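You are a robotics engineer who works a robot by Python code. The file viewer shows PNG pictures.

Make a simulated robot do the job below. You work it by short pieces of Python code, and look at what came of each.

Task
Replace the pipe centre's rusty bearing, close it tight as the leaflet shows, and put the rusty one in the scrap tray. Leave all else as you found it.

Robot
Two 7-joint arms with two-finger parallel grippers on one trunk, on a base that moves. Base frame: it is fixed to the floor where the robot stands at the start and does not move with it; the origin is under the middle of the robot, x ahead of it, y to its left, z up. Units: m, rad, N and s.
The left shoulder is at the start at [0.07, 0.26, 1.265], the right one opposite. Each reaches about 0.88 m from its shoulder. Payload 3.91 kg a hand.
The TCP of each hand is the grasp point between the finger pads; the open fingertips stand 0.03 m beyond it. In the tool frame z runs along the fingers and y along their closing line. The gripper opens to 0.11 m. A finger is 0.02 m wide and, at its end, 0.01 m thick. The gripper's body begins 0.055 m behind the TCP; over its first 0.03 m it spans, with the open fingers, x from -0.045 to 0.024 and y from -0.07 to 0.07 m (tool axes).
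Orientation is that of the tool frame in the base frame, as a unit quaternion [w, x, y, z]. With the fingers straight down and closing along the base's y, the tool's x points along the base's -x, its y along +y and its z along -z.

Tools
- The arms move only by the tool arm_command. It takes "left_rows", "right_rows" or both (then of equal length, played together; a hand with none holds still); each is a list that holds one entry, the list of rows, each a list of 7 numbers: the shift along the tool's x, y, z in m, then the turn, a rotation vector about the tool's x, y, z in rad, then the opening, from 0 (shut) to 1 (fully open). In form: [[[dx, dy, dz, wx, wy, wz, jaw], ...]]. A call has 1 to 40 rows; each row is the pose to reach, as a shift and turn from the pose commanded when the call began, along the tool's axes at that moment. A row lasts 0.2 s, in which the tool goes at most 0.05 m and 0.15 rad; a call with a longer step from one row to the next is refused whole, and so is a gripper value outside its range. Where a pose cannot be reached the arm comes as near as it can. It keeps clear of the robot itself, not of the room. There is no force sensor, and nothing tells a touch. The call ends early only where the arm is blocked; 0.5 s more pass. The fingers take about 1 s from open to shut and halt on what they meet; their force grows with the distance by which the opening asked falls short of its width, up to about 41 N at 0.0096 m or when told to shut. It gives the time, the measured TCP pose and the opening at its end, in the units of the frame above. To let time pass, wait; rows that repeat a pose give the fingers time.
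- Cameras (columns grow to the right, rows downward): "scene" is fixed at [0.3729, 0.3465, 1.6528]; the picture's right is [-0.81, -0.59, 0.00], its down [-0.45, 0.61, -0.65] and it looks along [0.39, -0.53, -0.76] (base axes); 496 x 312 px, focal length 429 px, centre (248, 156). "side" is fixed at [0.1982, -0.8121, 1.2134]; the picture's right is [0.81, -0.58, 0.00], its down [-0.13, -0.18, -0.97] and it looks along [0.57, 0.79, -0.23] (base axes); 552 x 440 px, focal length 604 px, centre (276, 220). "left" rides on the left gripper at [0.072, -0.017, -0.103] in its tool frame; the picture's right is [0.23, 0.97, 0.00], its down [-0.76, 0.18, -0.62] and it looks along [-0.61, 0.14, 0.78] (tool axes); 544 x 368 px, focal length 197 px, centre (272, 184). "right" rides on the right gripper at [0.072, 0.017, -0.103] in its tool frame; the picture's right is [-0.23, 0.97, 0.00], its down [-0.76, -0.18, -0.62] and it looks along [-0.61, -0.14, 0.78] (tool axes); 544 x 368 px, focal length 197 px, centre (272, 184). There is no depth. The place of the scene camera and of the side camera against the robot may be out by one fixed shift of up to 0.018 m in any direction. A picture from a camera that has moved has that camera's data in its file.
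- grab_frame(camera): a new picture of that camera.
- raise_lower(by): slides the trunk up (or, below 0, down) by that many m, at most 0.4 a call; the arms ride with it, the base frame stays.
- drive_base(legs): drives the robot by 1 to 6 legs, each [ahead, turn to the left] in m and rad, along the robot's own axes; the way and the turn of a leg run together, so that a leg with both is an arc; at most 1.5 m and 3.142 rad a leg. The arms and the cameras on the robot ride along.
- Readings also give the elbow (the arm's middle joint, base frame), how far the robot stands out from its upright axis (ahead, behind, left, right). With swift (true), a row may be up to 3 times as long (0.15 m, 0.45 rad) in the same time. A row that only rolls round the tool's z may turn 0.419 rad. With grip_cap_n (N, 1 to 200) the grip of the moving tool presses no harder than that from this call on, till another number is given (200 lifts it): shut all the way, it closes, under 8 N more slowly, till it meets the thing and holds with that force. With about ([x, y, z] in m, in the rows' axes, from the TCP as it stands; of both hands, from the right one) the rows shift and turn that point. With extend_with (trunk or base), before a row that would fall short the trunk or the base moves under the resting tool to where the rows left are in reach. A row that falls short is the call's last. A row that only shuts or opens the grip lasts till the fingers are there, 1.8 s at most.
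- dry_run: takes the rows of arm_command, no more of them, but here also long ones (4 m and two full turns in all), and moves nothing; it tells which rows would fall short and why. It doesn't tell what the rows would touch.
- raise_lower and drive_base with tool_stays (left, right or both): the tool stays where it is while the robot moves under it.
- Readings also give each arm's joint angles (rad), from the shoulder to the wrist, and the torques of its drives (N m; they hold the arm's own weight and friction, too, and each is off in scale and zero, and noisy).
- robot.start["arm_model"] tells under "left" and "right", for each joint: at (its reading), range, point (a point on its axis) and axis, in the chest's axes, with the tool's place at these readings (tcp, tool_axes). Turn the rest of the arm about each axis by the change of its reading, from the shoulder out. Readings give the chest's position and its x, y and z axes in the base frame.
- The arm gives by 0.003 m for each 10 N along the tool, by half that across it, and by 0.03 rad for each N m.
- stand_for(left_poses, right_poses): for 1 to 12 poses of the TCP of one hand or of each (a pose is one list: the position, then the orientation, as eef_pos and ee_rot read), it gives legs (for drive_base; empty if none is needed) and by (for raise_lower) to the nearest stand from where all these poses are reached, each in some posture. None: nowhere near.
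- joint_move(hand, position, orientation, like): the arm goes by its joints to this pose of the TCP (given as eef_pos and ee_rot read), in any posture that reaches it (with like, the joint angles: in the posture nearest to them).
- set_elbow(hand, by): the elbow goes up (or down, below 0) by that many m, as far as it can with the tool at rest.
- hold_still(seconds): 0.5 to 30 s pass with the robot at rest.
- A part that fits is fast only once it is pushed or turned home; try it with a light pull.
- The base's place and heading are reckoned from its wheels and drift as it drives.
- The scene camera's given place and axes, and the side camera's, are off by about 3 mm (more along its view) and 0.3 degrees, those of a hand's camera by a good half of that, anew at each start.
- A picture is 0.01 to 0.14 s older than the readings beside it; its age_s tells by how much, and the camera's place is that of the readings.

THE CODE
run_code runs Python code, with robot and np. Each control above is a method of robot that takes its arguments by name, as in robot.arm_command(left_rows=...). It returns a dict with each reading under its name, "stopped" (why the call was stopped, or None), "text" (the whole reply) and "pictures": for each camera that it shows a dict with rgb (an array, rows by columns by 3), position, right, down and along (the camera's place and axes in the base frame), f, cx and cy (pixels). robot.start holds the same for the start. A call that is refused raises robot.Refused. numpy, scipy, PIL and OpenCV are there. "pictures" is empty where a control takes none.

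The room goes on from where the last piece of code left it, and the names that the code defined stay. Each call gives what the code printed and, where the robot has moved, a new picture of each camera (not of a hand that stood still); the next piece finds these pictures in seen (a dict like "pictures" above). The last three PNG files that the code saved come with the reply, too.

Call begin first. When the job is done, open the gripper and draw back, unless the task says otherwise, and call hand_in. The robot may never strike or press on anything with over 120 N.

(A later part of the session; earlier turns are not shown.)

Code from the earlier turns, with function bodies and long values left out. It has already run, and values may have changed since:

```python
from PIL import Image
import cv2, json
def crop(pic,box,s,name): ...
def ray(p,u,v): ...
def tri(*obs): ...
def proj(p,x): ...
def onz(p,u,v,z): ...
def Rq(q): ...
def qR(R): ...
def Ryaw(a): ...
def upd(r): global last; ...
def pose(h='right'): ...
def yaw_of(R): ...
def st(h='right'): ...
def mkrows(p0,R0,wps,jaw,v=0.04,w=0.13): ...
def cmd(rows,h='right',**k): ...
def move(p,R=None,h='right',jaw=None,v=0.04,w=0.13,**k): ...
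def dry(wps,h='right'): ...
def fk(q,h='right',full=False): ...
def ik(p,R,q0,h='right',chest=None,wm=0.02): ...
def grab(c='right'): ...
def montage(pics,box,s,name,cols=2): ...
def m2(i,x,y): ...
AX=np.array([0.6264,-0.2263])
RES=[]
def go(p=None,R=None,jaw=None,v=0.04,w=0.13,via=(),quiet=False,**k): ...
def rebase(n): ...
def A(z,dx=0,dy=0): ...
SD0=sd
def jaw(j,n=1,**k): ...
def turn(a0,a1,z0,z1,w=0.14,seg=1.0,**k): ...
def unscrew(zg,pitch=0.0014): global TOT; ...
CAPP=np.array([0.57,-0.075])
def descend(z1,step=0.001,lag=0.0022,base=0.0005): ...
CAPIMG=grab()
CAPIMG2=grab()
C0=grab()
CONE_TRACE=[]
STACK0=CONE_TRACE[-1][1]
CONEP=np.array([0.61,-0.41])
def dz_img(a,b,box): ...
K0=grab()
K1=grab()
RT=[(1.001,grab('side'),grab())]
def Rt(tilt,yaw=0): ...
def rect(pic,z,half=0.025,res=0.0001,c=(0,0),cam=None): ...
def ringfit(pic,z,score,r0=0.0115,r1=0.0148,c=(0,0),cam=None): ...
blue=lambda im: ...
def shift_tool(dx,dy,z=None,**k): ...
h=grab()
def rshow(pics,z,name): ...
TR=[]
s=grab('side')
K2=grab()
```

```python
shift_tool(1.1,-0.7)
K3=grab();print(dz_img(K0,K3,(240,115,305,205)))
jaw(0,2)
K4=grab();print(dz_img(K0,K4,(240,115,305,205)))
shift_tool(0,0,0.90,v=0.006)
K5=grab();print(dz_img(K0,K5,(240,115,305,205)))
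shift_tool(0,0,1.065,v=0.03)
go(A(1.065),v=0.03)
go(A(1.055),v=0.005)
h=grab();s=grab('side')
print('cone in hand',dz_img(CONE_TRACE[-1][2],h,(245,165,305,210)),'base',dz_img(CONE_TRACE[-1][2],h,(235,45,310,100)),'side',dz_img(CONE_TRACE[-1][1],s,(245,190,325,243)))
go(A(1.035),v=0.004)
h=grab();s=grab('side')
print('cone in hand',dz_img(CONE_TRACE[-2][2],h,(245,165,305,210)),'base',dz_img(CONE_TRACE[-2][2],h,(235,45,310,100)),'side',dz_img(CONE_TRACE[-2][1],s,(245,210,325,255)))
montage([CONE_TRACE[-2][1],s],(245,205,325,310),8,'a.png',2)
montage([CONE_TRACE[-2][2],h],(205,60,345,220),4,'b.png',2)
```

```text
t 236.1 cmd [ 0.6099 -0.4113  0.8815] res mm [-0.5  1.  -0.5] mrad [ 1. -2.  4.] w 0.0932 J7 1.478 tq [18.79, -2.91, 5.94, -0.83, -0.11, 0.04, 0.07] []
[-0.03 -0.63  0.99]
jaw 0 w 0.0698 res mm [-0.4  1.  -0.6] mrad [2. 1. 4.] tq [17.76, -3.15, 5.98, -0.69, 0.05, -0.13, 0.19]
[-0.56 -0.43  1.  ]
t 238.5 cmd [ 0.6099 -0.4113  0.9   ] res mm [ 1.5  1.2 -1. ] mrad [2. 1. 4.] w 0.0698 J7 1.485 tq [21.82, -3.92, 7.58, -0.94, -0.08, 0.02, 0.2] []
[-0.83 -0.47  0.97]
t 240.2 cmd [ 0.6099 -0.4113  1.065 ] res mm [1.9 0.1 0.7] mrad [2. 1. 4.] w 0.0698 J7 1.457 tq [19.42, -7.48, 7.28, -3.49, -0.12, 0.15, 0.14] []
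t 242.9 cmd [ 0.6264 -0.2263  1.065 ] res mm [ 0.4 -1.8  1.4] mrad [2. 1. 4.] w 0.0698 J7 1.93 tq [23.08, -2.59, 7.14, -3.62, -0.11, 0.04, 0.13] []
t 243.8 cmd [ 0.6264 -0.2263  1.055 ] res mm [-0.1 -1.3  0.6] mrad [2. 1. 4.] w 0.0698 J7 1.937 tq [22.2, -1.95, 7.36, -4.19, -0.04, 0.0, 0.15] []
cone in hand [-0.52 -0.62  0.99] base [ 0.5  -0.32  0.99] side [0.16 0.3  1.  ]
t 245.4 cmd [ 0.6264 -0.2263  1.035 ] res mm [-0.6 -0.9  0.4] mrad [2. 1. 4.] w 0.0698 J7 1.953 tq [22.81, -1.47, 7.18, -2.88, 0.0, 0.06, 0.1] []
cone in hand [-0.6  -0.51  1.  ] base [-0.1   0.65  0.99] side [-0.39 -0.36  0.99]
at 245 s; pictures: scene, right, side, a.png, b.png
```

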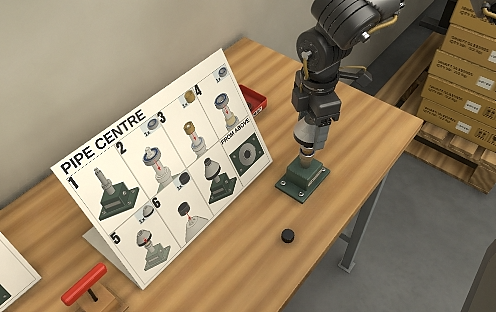

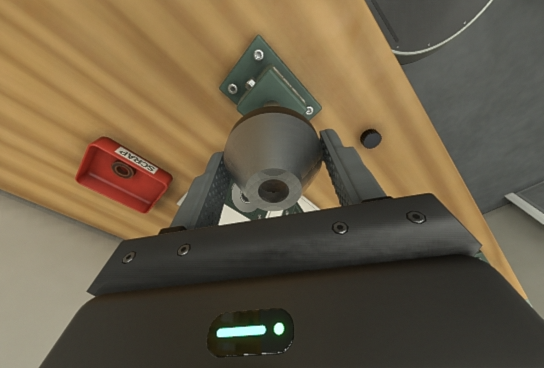

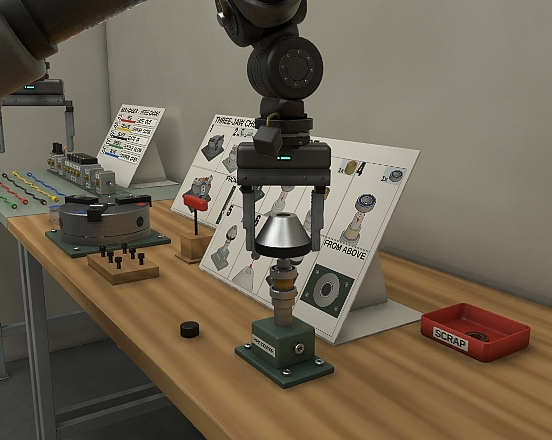

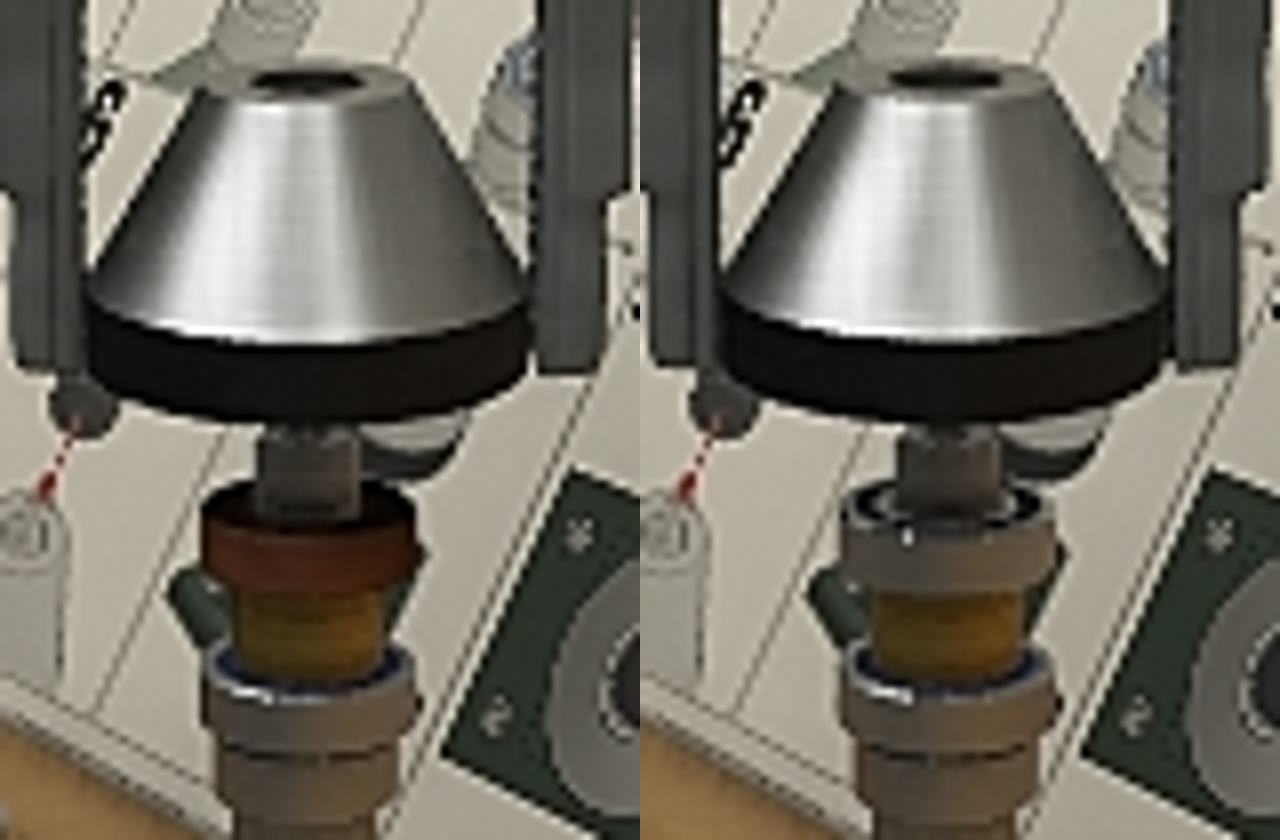

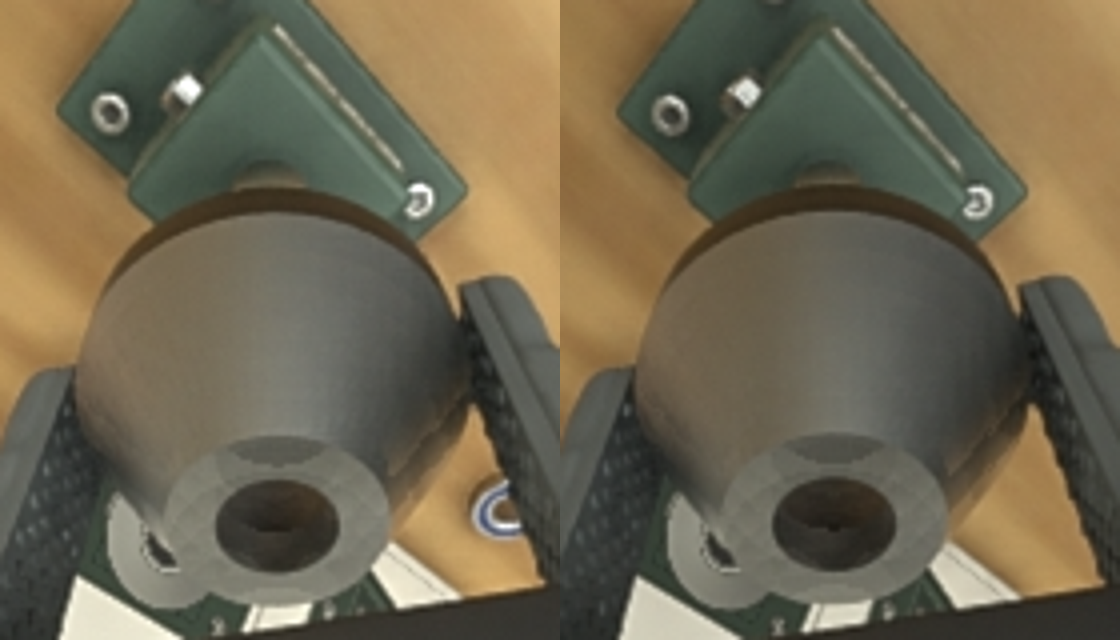

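```python
shift_tool(-0.4,0.3,1.02,v=0.003)
h=grab();s=grab('side')
print('base',dz_img(CONE_TRACE[1][2],h,(235,45,310,100)),'side',dz_img(CONE_TRACE[1][1],s,(245,222,325,268)))
TR=[]
for z in (1.015,1.012,1.009,1.006,1.001,0.995,0.990,0.987,0.984,0.980,0.977,0.9745):
    shift_tool(0,0,z,v=0.002);TR.append(grab('side'))
    if RES[-1][2]>0.003: print('lag');break
montage(TR[-8:],(245,225,325,320),5,'a.png',4)
```

```text
t 247.0 cmd [ 0.6264 -0.2258  1.02  ] res mm [ 1.7 -0.9 -0.4] mrad [2. 1. 4.] w 0.0698 J7 1.958 tq [23.28, -1.45, 7.62, -3.1, -0.03, 0.08, 0.08] []
base [-0.01 -0.49  0.99] side [-0.03 -0.12  1.  ]
t 247.9 cmd [ 0.6264 -0.2258  1.015 ] res mm [ 0.9 -1.   1. ] mrad [2. 1. 4.] w 0.0698 J7 1.96 tq [22.34, -1.57, 7.12, -3.08, 0.01, -0.02, 0.07] []
t 249.0 cmd [ 0.6264 -0.2258  1.012 ] res mm [ 1.2 -0.8  1. ] mrad [2. 1. 4.] w 0.0698 J7 1.962 tq [22.67, -1.63, 7.34, -2.52, -0.03, 0.0, 0.02] []
t 249.5 cmd [ 0.6264 -0.2258  1.009 ] res mm [ 1.5 -0.2  2.4] mrad [0. 0. 4.] w 0.0698 J7 1.963 tq [22.41, -1.91, 7.63, -2.15, 0.02, 0.09, 0.13] []
t 250.2 cmd [ 0.6264 -0.2258  1.006 ] res mm [0.1 0.1 0.9] mrad [2. 1. 4.] w 0.0698 J7 1.963 tq [22.8, -2.08, 7.63, -2.82, 0.12, 0.01, 0.1] []
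t 251.1 cmd [ 0.6264 -0.2258  1.001 ] res mm [ 0.3 -1.5  0.6] mrad [0. 0. 4.] w 0.0698 J7 1.967 tq [22.25, -2.22, 7.81, -2.33, 0.27, 0.1, 0.14] []
t 252.1 cmd [ 0.6264 -0.2258  0.995 ] res mm [0.4 0.2 1.1] mrad [0. 0. 4.] w 0.0698 J7 1.969 tq [22.18, -1.78, 7.45, -2.38, 0.26, 0.15, 0.18] []
t 253.0 cmd [ 0.6264 -0.2258  0.99  ] res mm [-0.4 -0.1 -0.5] mrad [2. 1. 4.] w 0.0698 J7 1.969 tq [22.92, -2.37, 8.17, -2.16, 0.35, 0.04, 0.18] []
t 253.7 cmd [ 0.6264 -0.2258  0.987 ] res mm [ 0.1 -0.1  1.7] mrad [2. 1. 4.] w 0.0698 J7 1.969 tq [22.05, -2.09, 7.48, -2.08, 0.36, 0.05, 0.16] []
t 254.4 cmd [ 0.6264 -0.2258  0.984 ] res mm [ 1.4 -1.2  2.3] mrad [ 1. -2.  4.] w 0.0698 J7 1.969 tq [21.76, -1.86, 7.21, -2.73, 0.48, 0.19, 0.08] []
t 255.4 cmd [ 0.6264 -0.2258  0.98  ] res mm [ 0.1 -1.7  0.8] mrad [2. 1. 4.] w 0.0698 J7 1.97 tq [22.51, -2.16, 8.0, -2.14, 0.41, -0.08, 0.14] []
t 256.0 cmd [ 0.6264 -0.2258  0.977 ] res mm [-0.1  0.4 -0.2] mrad [2. 1. 4.] w 0.0698 J7 1.97 tq [22.55, -2.18, 7.73, -2.58, 0.3, 0.01, 0.15] []
t 256.6 cmd [ 0.6264 -0.2258  0.9745] res mm [-0.6  0.6  3. ] mrad [ 1. -2.  4.] w 0.0698 J7 1.97 tq [21.11, -2.48, 7.22, -1.83, 0.55, 0.13, 0.08] []
lag
at 257 s; pictures: scene, right, side, a.png
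```

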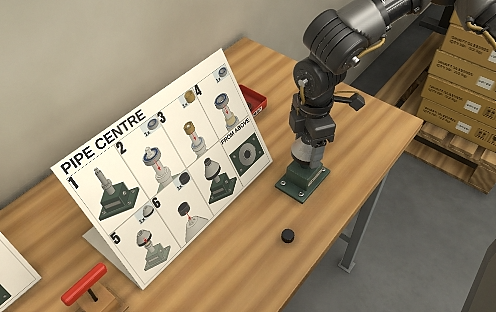

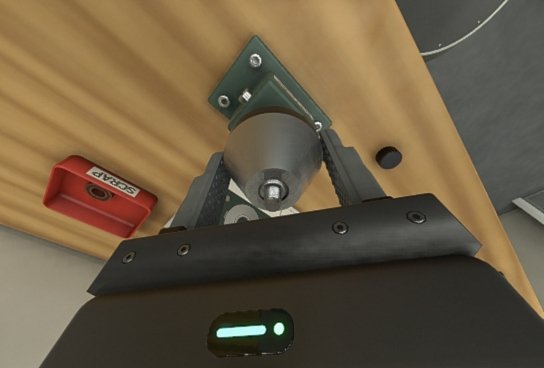

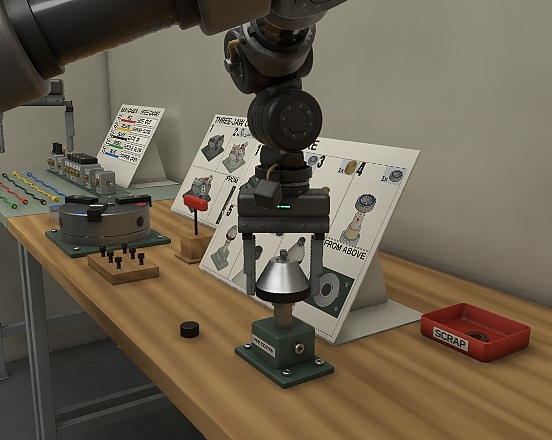

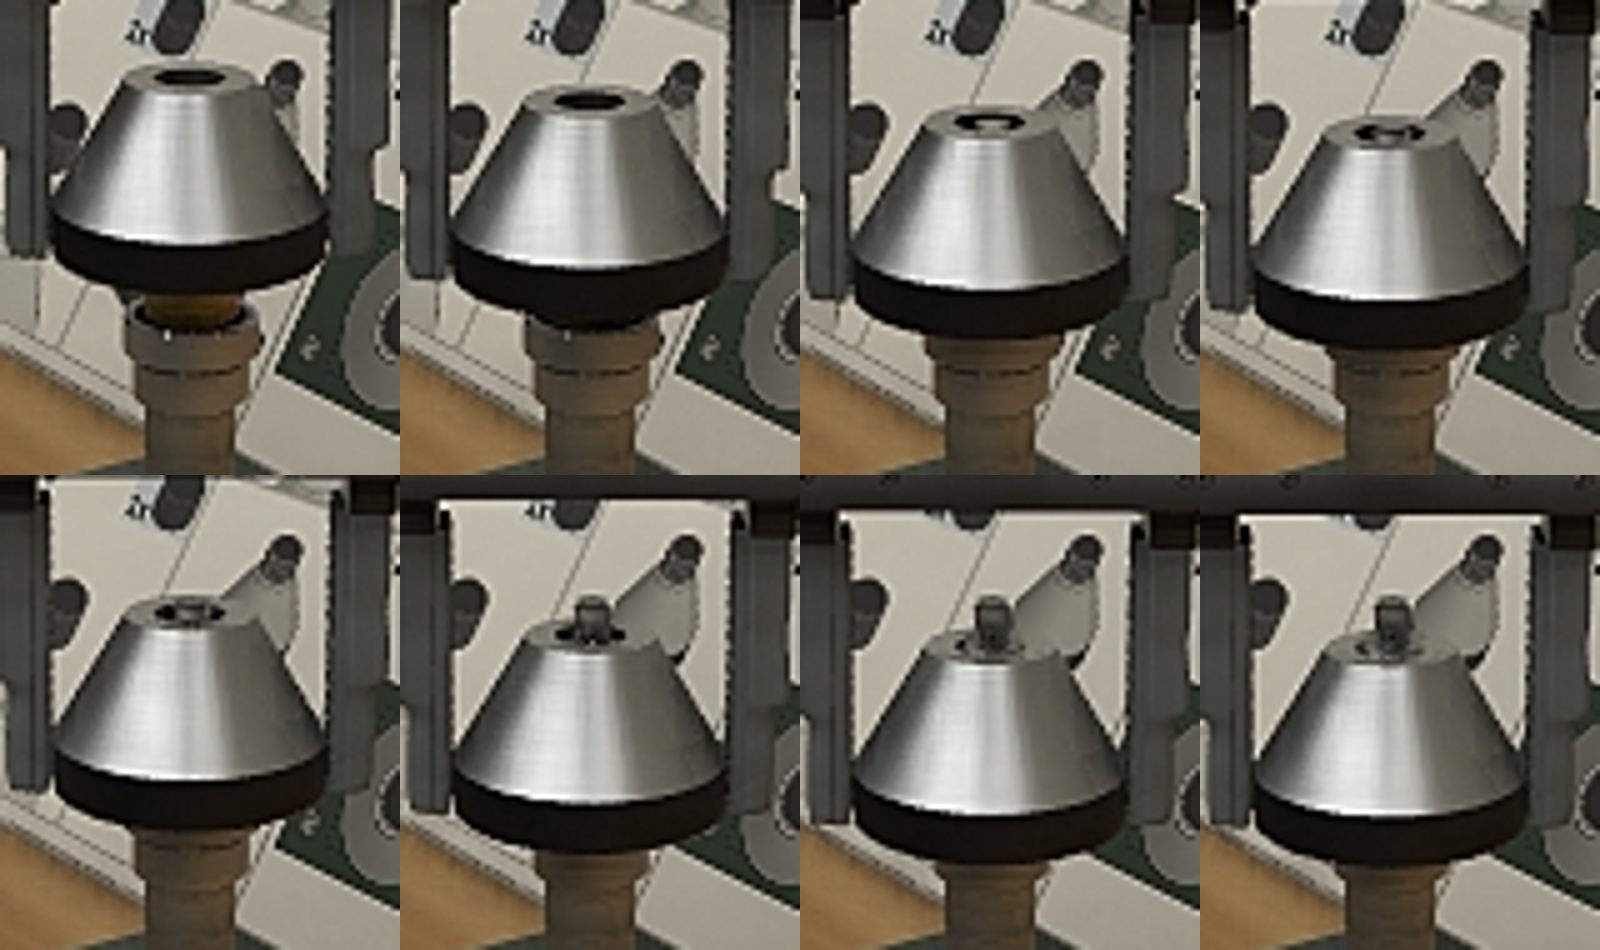

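```python
shift_tool(0,0,0.9725);shift_tool(0,0,0.976)
jaw(0.85,2)
go(A(1.06),v=0.015)
s=grab('side');print('cone vs start',dz_img(SD0,s,(254,270,314,310)),'base vs start',dz_img(SD0,s,(240,325,330,385)))
montage([SD0,s],(245,230,325,320),8,'a.png',2)
go([*CAPP,1.06],jaw=0.36,v=0.035)
go([*CAPP,0.91],v=0.025)
go([*CAPP,0.882],v=0.005)
h=grab();print(dz_img(CAPIMG2,h,(252,130,294,180)),dz_img(CAPIMG,h,(257,130,289,180)))
montage([CAPIMG,CAPIMG2,h],(230,110,315,195),6,'b.png',3)
```

```text
t 257.2 cmd [ 0.6264 -0.2258  0.9725] res mm [-0.6  0.6  5. ] mrad [ 1. -2.  4.] w 0.0698 J7 1.967 tq [19.55, -1.94, 5.79, -1.95, 0.38, 0.09, 0.07] []
t 257.7 cmd [ 0.6264 -0.2258  0.976 ] res mm [-0.3  0.5  1.5] mrad [2. 1. 4.] w 0.0698 J7 1.967 tq [22.7, -1.12, 7.27, -2.47, 0.15, -0.12, 0.08] []
jaw 0.85 w 0.0935 res mm [ 1.  -0.7  1.3] mrad [2. 1. 4.] tq [20.38, -1.08, 5.94, -1.9, -0.07, 0.0, 0.09]
t 261.0 cmd [ 0.6264 -0.2263  1.06  ] res mm [-0.4  0.   0.4] mrad [2. 1. 4.] w 0.0935 J7 1.934 tq [19.22, -2.65, 5.58, -2.97, -0.1, -0.06, 0.1] []
cone vs start [-0.09 -0.2   1.  ] base vs start [-0.01 -0.01  1.  ]
t 262.6 cmd [ 0.57  -0.075  1.06 ] res mm [ 0.7 -1.5  1.4] mrad [0. 0. 1.] w 0.04 J7 2.37 tq [18.73, 1.14, 5.48, -2.43, -0.05, -0.01, 0.12] []
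t 264.4 cmd [ 0.57  -0.075  0.91 ] res mm [-0.1 -0.5  1.1] mrad [-2.  4.  6.] w 0.04 J7 2.37 tq [20.14, 1.0, 5.55, -0.97, -0.03, 0.04, 0.06] []
t 266.1 cmd [ 0.57  -0.075  0.882] res mm [1.  0.8 0. ] mrad [-1.  2.  6.] w 0.04 J7 2.351 tq [20.7, 0.03, 5.64, -1.01, -0.02, 0.02, 0.16] []
[-0.28  1.31  0.99] [-0.26  0.17  0.97]
at 266 s; pictures: scene, right, side, a.png, b.png
```

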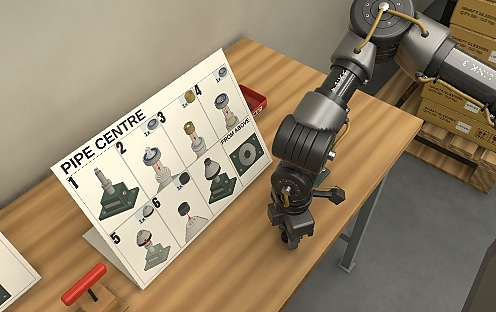

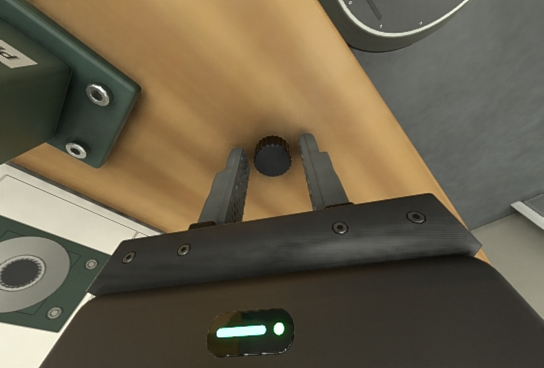

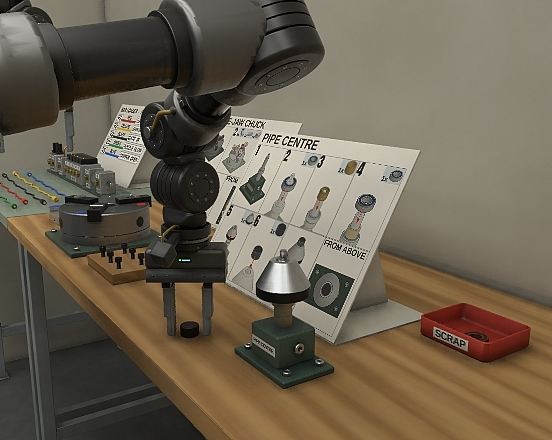

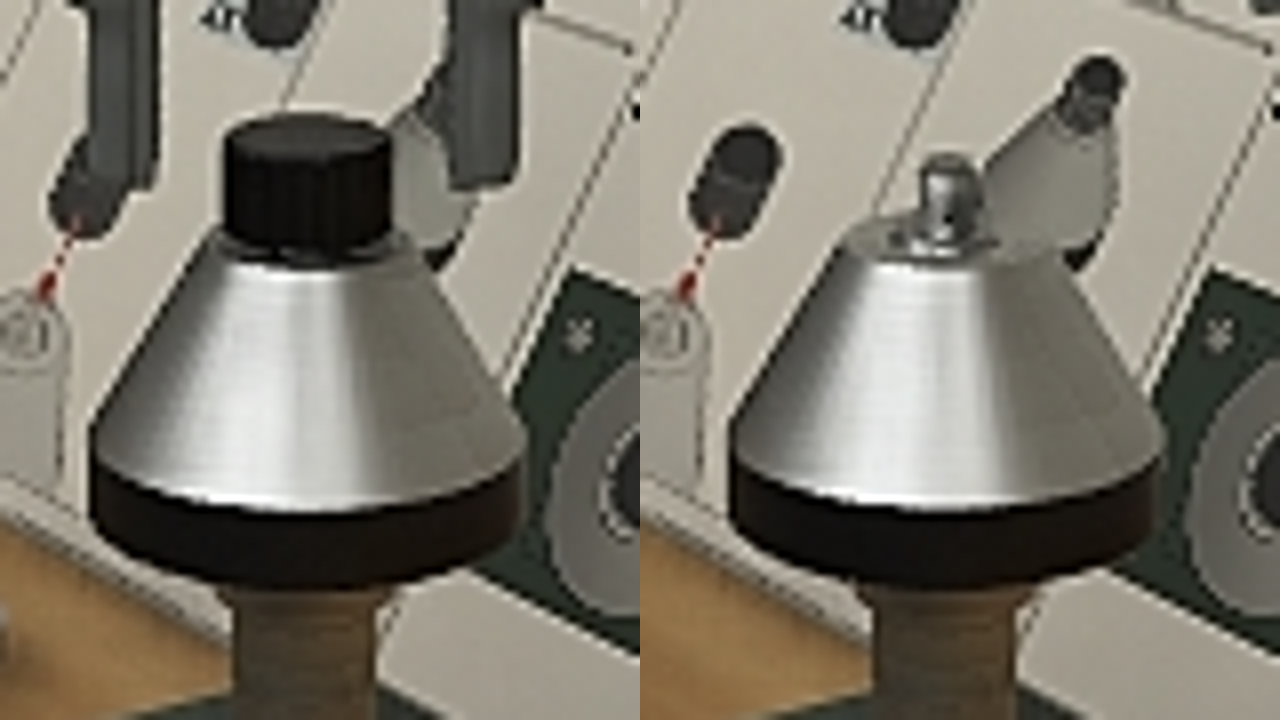

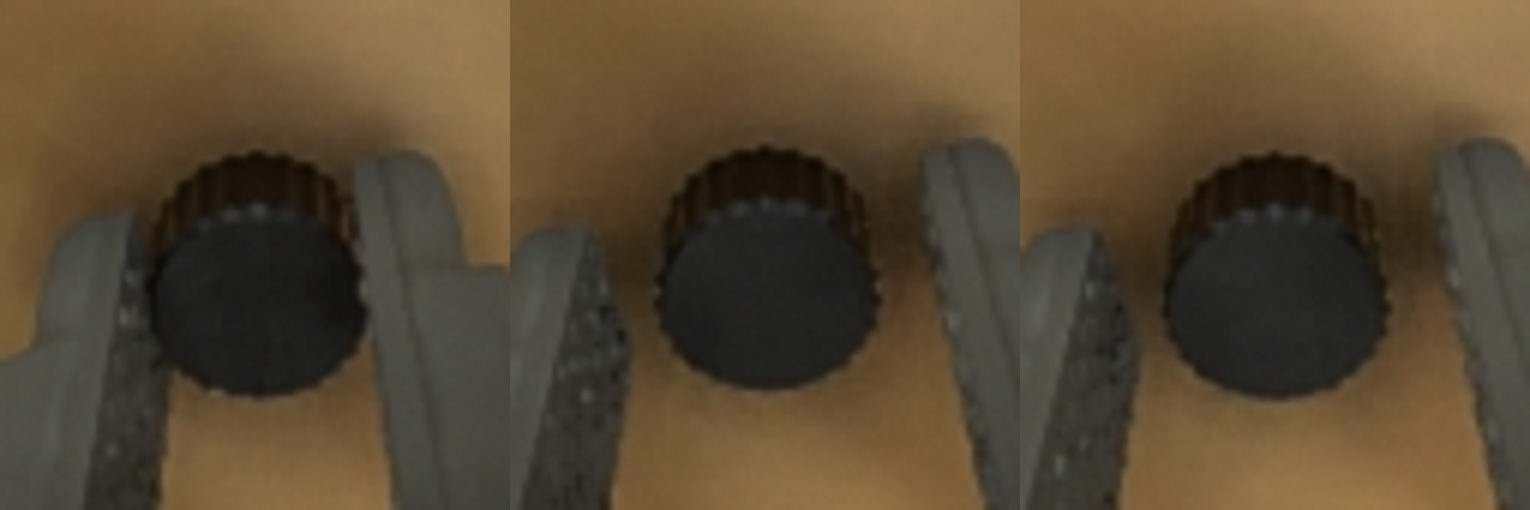

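```python
jaw(0,2)
shift_tool(0,0,0.90,v=0.008)
h=grab();print(dz_img(CAPIMG,h,(257,135,289,175)))
go([*CAPP,1.065],v=0.03)
go(A(1.065),v=0.03)
go(A(1.048),v=0.005)
ss=[grab('side')];hh=[grab()]
for a0,a1 in ((0.95,2.52),(2.52,4.09),(4.09,5.66)):
    turn(a0,a1,1.048,1.048);ss.append(grab('side'));hh.append(grab())
montage(ss,(260,220,310,275),8,'a.png',4)
montage(hh,(240,95,305,185),6,'b.png',4)
```

```text
jaw 0 w 0.0255 res mm [ 1.1  0.9 -0.1] mrad [-1.  2.  6.] tq [20.48, 0.56, 5.3, -0.66, -0.03, 0.01, 0.13]
t 267.8 cmd [ 0.57  -0.075  0.9  ] res mm [1.1 0.1 0.8] mrad [-2. -1.  1.] w 0.0255 J7 2.361 tq [21.47, 0.15, 6.06, -1.0, -0.14, 0.07, 0.14] []
[-0.07 -0.04  0.92]
t 269.6 cmd [ 0.57  -0.075  1.065] res mm [-0.3 -0.8 -0.2] mrad [-1.  2.  6.] w 0.0255 J7 2.361 tq [18.74, 1.15, 5.8, -2.93, -0.04, -0.01, 0.09] []
t 271.5 cmd [ 0.6264 -0.2263  1.065 ] res mm [ 0.8 -0.4 -0.1] mrad [-2. -1.  6.] w 0.0255 J7 1.93 tq [20.27, -2.4, 5.77, -2.76, -0.18, 0.03, 0.14] []
t 272.6 cmd [ 0.6264 -0.2263  1.048 ] res mm [ 2.6 -0.1  3. ] mrad [-1.  2.  6.] w 0.0255 J7 1.941 tq [20.1, -2.51, 6.09, -2.94, 0.0, -0.07, 0.14] []
t 275.3 cmd [ 0.6264 -0.2263  1.048 ] res mm [ 0.7 -0.5 -1. ] mrad [3. 1. 6.] w 0.0255 J7 0.4 tq [19.52, -2.2, 5.38, -2.32, -0.05, 0.06, 0.14] []
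t 278.2 cmd [ 0.6264 -0.2263  1.048 ] res mm [ 0.3 -0.7 -1.1] mrad [4. 2. 3.] w 0.0255 J7 -1.178 tq [20.43, -2.54, 5.99, -3.94, -0.19, 0.08, 0.12] []
t 281.0 cmd [ 0.6264 -0.2263  1.048 ] res mm [-0.5 -1.   0.7] mrad [3. 1. 1.] w 0.0255 J7 -2.726 tq [19.95, -1.75, 5.08, -2.84, -0.03, 0.02, 0.09] []
at 281 s; pictures: scene, right, side, a.png, b.png
```

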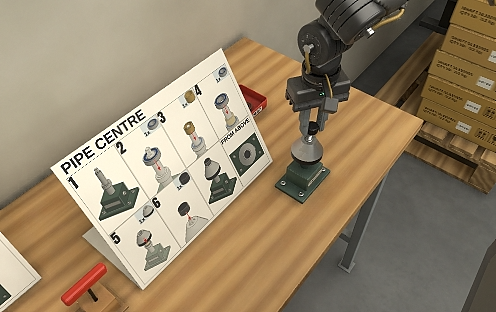

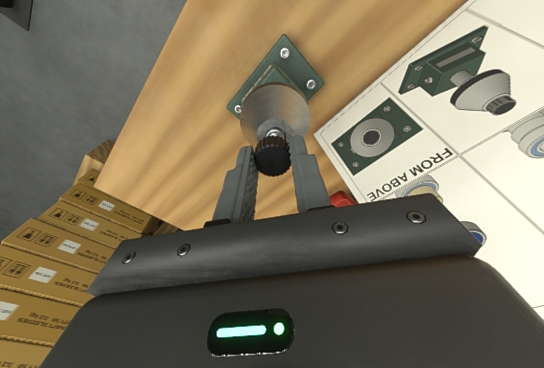

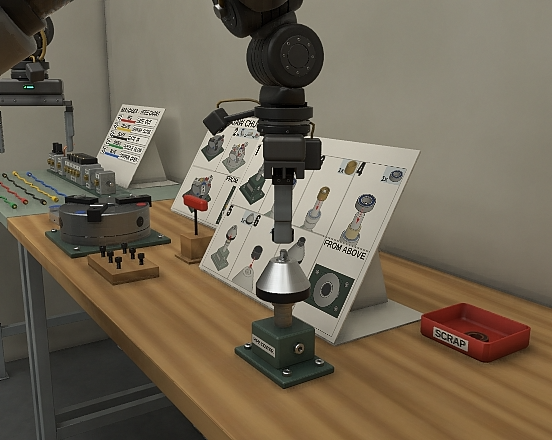

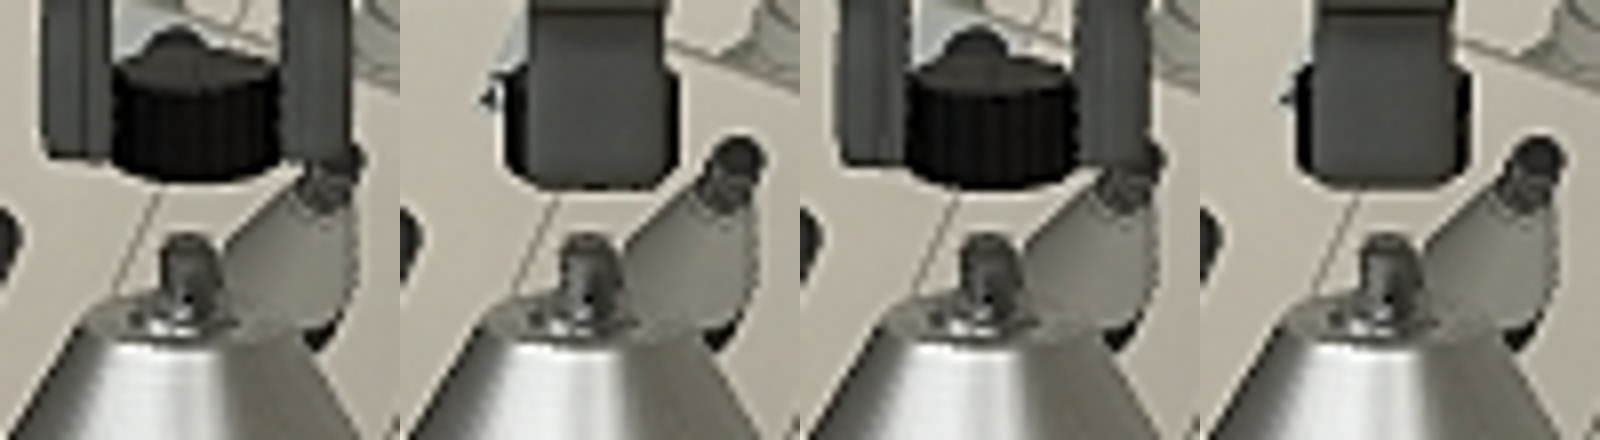

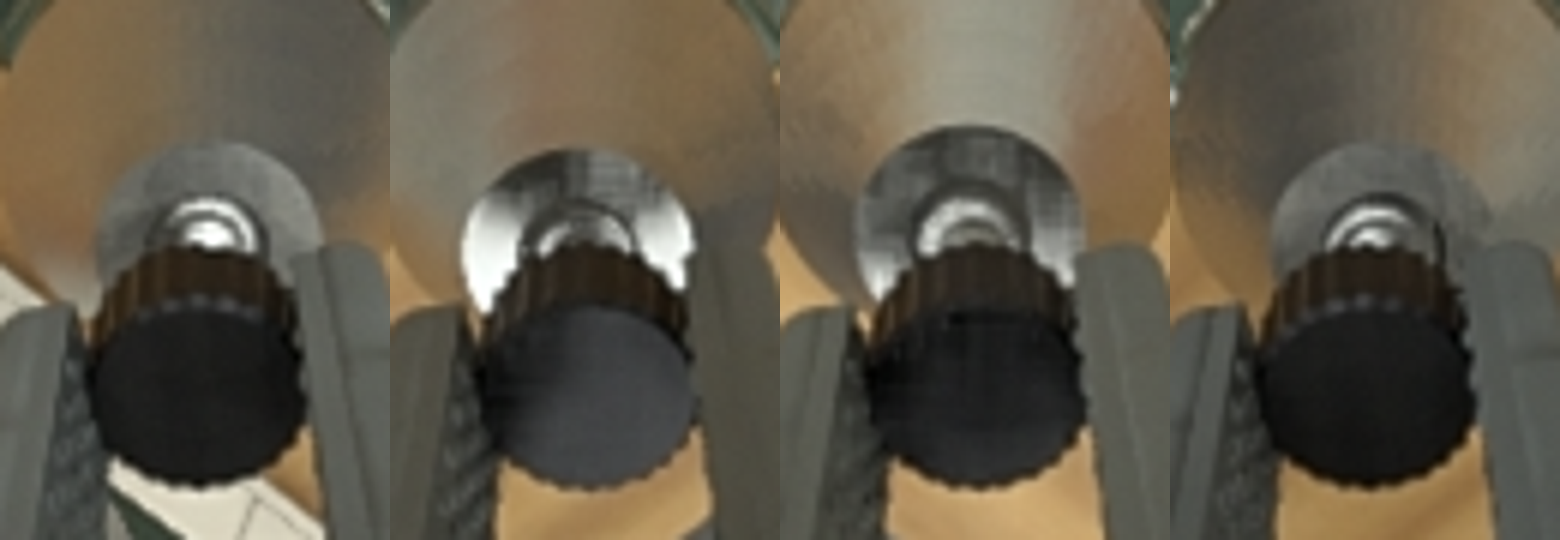

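```python
def circ_overlay(pic,z,circles,half=0.03,res=0.0001):
    im=rect(pic,z,half,res)[0].copy()
    for (cx,cy,r),col in circles:
        cv2.circle(im,(int(round((cy/1000+half)/res)),int(round((cx/1000+half)/res))),int(round(r/1000/res)),col,1)
    return im
from scipy.optimize import minimize
from scipy.ndimage import map_coordinates,gaussian_filter
def edgefit(pic,z,r,angs,c0=(-2,0.7),fixr=False):
    im,Xg,Yg=rect(pic,z,0.045,0.0002);im=gaussian_filter(im.astype(np.float32),(1.5,1.5,0))
    th=np.radians(angs)
    def samp(x,dr):
        rr=(r if fixr else x[2])+dr
        ii=(x[0]+rr*np.cos(th)+45)/0.2-0.5;jj=(x[1]+rr*np.sin(th)+45)/0.2-0.5
        return np.stack([map_coordinates(im[...,k],[ii,jj],order=1) for k in range(3)],-1)
    f=lambda x:-np.sqrt(np.linalg.norm(samp(x,0.4)-samp(x,-0.4),axis=-1)).mean()
    best=min((minimize(f,[c0[0]+a,c0[1]+b,r],method='Nelder-Mead',options=dict(initial_simplex=np.array([c0[0]+a,c0[1]+b,r])+np.vstack([np.zeros(3),np.eye(3)*0.4]),xatol=0.01)) for a in (-1.5,0,1.5) for b in (-1.5,0,1.5)),key=lambda s:s.fun)
    return np.round(best.x,2),round(best.fun,2)
for h in hh: print('cone top',edgefit(h,1.0485-0.9915,17,np.arange(-75,76,3),fixr=True),'cap',edgefit(h,0.0175,13,np.r_[120:241:3],fixr=True))
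go(A(1.04),v=0.003)
h=grab();s=grab('side')
ec=edgefit(h,1.0405-0.9915,17,np.arange(-60,61,3),fixr=True);print(ec)
Image.fromarray(np.hstack([circ_overlay(h,0.049,[((*ec[0][:2],17),(255,0,0))]),circ_overlay(h,0.0175,[((-2,0.7,13),(255,0,0))])])).save('a.png')
crop(s,(260,220,310,275),14,'b.png')
```

```text
cone top (array([-2.29,  2.11, 17.43]), np.float64(-4.51)) cap (array([-2.11,  0.58, 13.47]), np.float64(-11.35))
cone top (array([-2.8 , -1.05, 17.86]), np.float64(-7.05)) cap (array([-2.49,  0.64, 12.76]), np.float64(-8.3))
cone top (array([ 0.36, -0.03, 15.84]), np.float64(-7.61)) cap (array([-2.26,  0.61, 12.57]), np.float64(-10.2))
cone top (array([-2.51,  2.75, 16.94]), np.float64(-4.4)) cap (array([-2.12,  0.54, 14.59]), np.float64(-9.74))
t 282.0 cmd [ 0.6264 -0.2263  1.04  ] res mm [0.5 0.6 1. ] mrad [ 3.  1. -1.] w 0.0255 J7 -2.723 tq [19.98, -2.22, 5.51, -2.9, 0.02, -0.02, 0.08] []
(array([-1.85,  1.46, 17.96]), np.float64(-4.06))
at 282 s; pictures: scene, right, side, a.png, b.png
```

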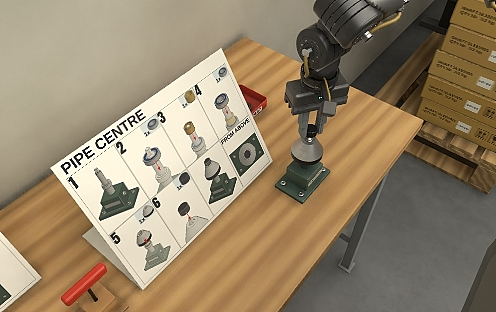

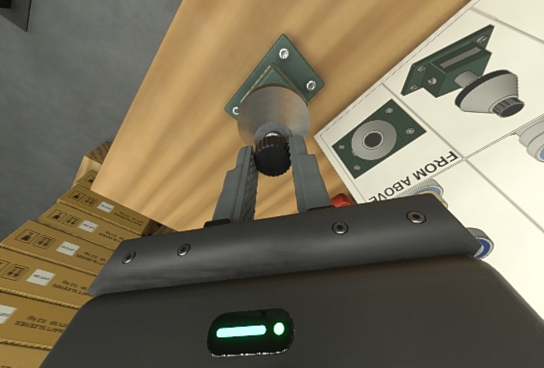

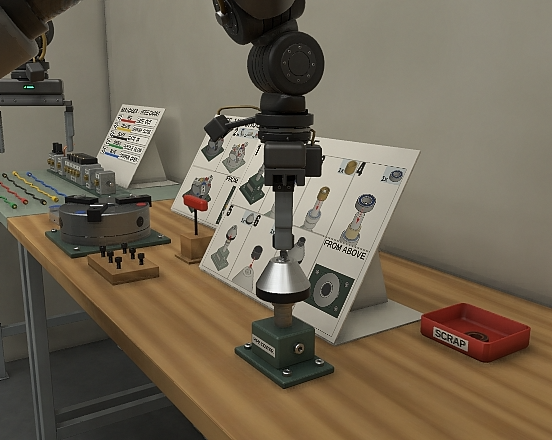

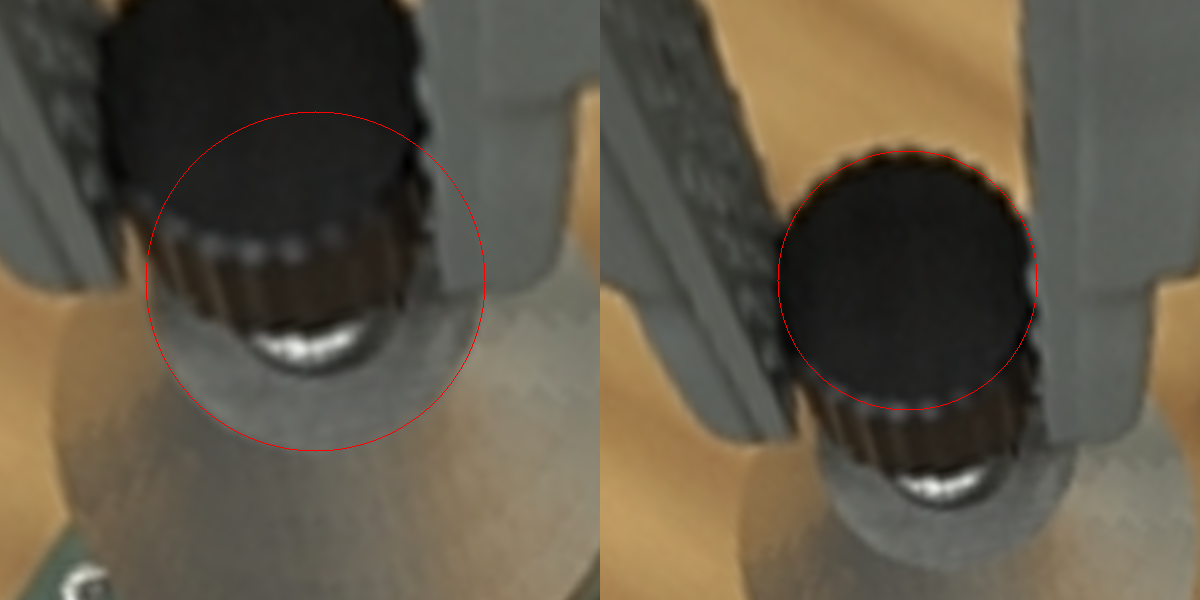

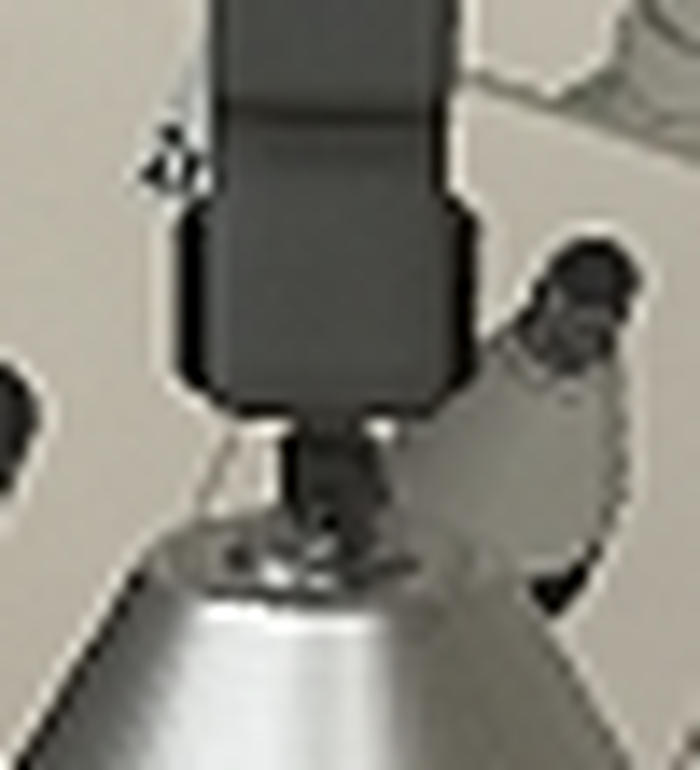

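```python
AX=AX+np.array([0.0003,0.0009])
go(A(1.039))
h=grab();print(edgefit(h,1.0395-0.9915,17,np.arange(-60,61,3),fixr=True))
TR=[]
for z in (1.037,1.035,1.033,1.0315,1.030):
    go(A(z),v=0.002);TR.append(grab('side'))
    print(dz_img(TR[0],TR[-1],(268,205,300,235)))
    if RES[-1][2]>0.0035: print('lag');break
montage(TR,(260,220,310,275),6,'a.png',5)
```

```text
t 282.6 cmd [ 0.6267 -0.2254  1.039 ] res mm [ 1.5 -1.2  1.2] mrad [ 3.  1. -1.] w 0.0255 J7 -2.723 tq [19.6, -2.14, 5.29, -2.65, -0.02, 0.03, 0.14] []
(array([-1.86,  1.09, 18.77]), np.float64(-4.06))
t 283.2 cmd [ 0.6267 -0.2254  1.037 ] res mm [ 0.8 -0.4  0.6] mrad [ 3.  1. -1.] w 0.0255 J7 -2.721 tq [19.71, -2.3, 5.18, -2.67, 0.0, -0.01, 0.16] []
[ 0.   -0.05  1.  ]
t 284.0 cmd [ 0.6267 -0.2254  1.035 ] res mm [0.4 0.1 0.5] mrad [-0. -0. -1.] w 0.0255 J7 -2.717 tq [19.05, -1.59, 5.38, -3.16, 0.19, -0.04, 0.0] []
[-0.48  0.26  0.99]
t 284.7 cmd [ 0.6267 -0.2254  1.033 ] res mm [-0.1 -1.   0.9] mrad [ 3.  1. -1.] w 0.0255 J7 -2.717 tq [19.19, -2.62, 5.23, -2.88, 0.02, 0.02, 0.07] []
[-0.53  0.28  0.99]
t 285.2 cmd [ 0.6267 -0.2254  1.0315] res mm [1.1 0.6 0.6] mrad [ 3.  1. -1.] w 0.0255 J7 -2.717 tq [19.58, -2.03, 5.47, -3.12, 0.02, 0.07, 0.06] []
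[-0.33  0.11  0.99]
t 285.5 cmd [ 0.6267 -0.2254  1.03  ] res mm [0.1 1.  1.5] mrad [ 3.  1. -1.] w 0.0256 J7 -2.717 tq [19.03, -2.45, 5.51, -3.41, 0.13, -0.14, 0.09] []
[-0.1   0.04  0.99]
at 286 s; pictures: scene, right, side, a.png
```

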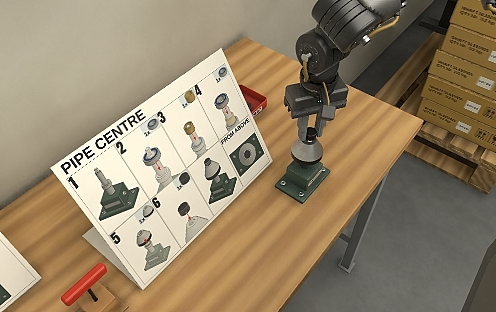

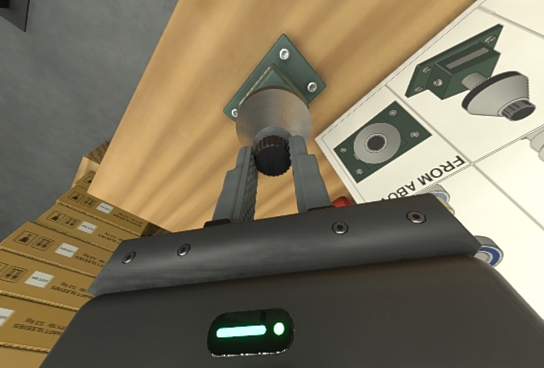

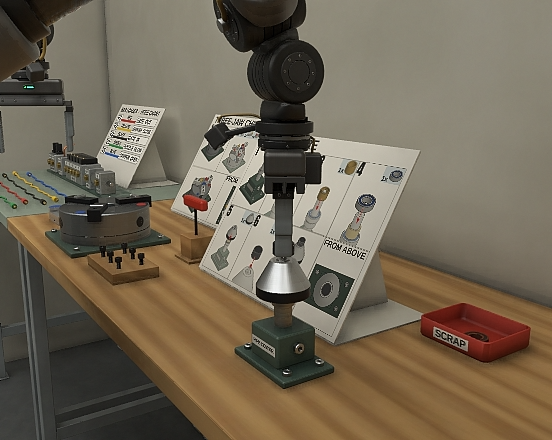

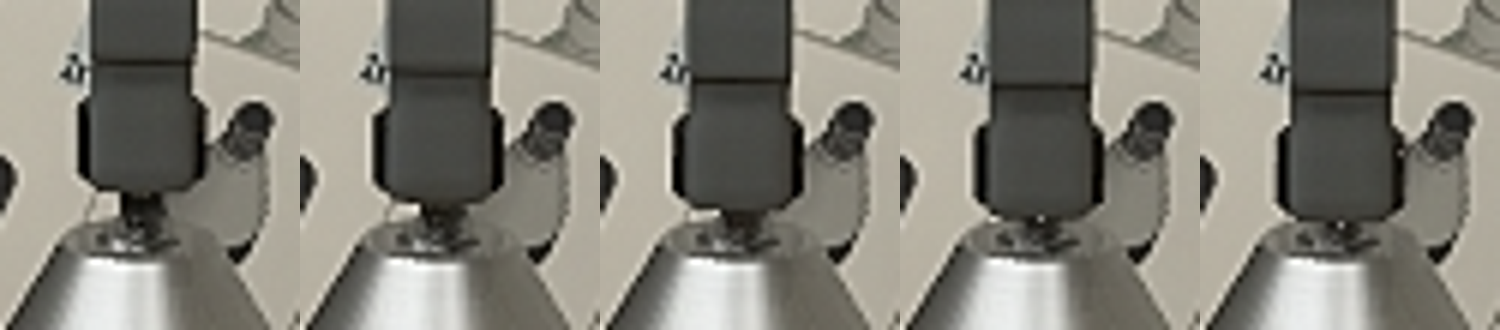

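```python
z=1.0287;go(A(z));a=5.66;TIN=0
SS=[]
for a1 in (4.9,4.09,3.05,2.0,0.95,0.1):
    z1=z-(a-a1)*0.0015/6.283
    turn(a,a1,z,z1);TIN+=a-a1;a,z=a1,z1
    if a1 in (4.09,0.95): SS.append(grab('side'))
s1=grab('side')
go(A(z+0.0055),v=0.002);s2=grab('side')
print('pull',dz_img(s1,s2,(250,160,320,200)))
go(A(z+0.002));print(z,TIN)
montage([SD0]+SS+[s2],(260,230,310,280),8,'a.png',4)
```

```text
t 285.9 cmd [ 0.6267 -0.2254  1.0287] res mm [0.1 1.  2.8] mrad [-0. -0. -1.] w 0.0255 J7 -2.719 tq [16.76, -2.13, 5.06, -2.54, 0.32, 0.04, 0.11] []
t 287.5 cmd [ 0.6267 -0.2254  1.0285] res mm [0.2 1.1 2.8] mrad [ 2. -1.  8.] w 0.0255 J7 -1.983 tq [16.93, -1.84, 4.68, -1.29, -0.09, 0.16, 0.22] []
t 289.1 cmd [ 0.6267 -0.2254  1.0283] res mm [0.3 1.1 2.8] mrad [ 2. -4.  8.] w 0.0255 J7 -1.185 tq [16.73, -1.84, 4.8, -1.67, -0.25, 0.27, 0.12] []
t 291.1 cmd [ 0.6267 -0.2254  1.0281] res mm [0.7 0.6 2.6] mrad [-0. -4.  8.] w 0.0255 J7 -0.157 tq [18.13, -1.37, 5.12, -1.4, -0.25, 0.27, 0.11] []
t 293.2 cmd [ 0.6267 -0.2254  1.0278] res mm [0.6 0.4 2.7] mrad [-3. -1.  3.] w 0.0255 J7 0.901 tq [17.32, -1.99, 5.12, -1.24, 0.2, 0.33, 0.16] []
t 295.1 cmd [ 0.6267 -0.2254  1.0276] res mm [0.4 0.4 2.6] mrad [0. 0. 4.] w 0.0255 J7 1.944 tq [17.06, -1.65, 5.12, -1.77, 0.01, 0.04, 0.11] []
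t 296.9 cmd [ 0.6267 -0.2254  1.0274] res mm [-0.3 -1.3  2.1] mrad [-2. -2.  4.] w 0.0255 J7 2.794 tq [16.34, -1.76, 5.04, -1.34, -0.07, 0.01, 0.15] []
t 297.8 cmd [ 0.6267 -0.2254  1.0329] res mm [-0.3 -1.3 -3.4] mrad [0. 0. 4.] w 0.0255 J7 2.8 tq [25.11, -1.96, 7.92, -3.49, -0.32, -0.2, 0.06] []
pull [0.05 0.02 0.99]
t 298.3 cmd [ 0.6267 -0.2254  1.0294] res mm [-0.3 -1.3  0.1] mrad [-2. -2.  4.] w 0.0255 J7 2.8 tq [19.42, -2.92, 6.65, -2.53, 0.18, 0.32, 0.11] []
1.0273726086264523 5.56
at 298 s; pictures: scene, right, side, a.png
```

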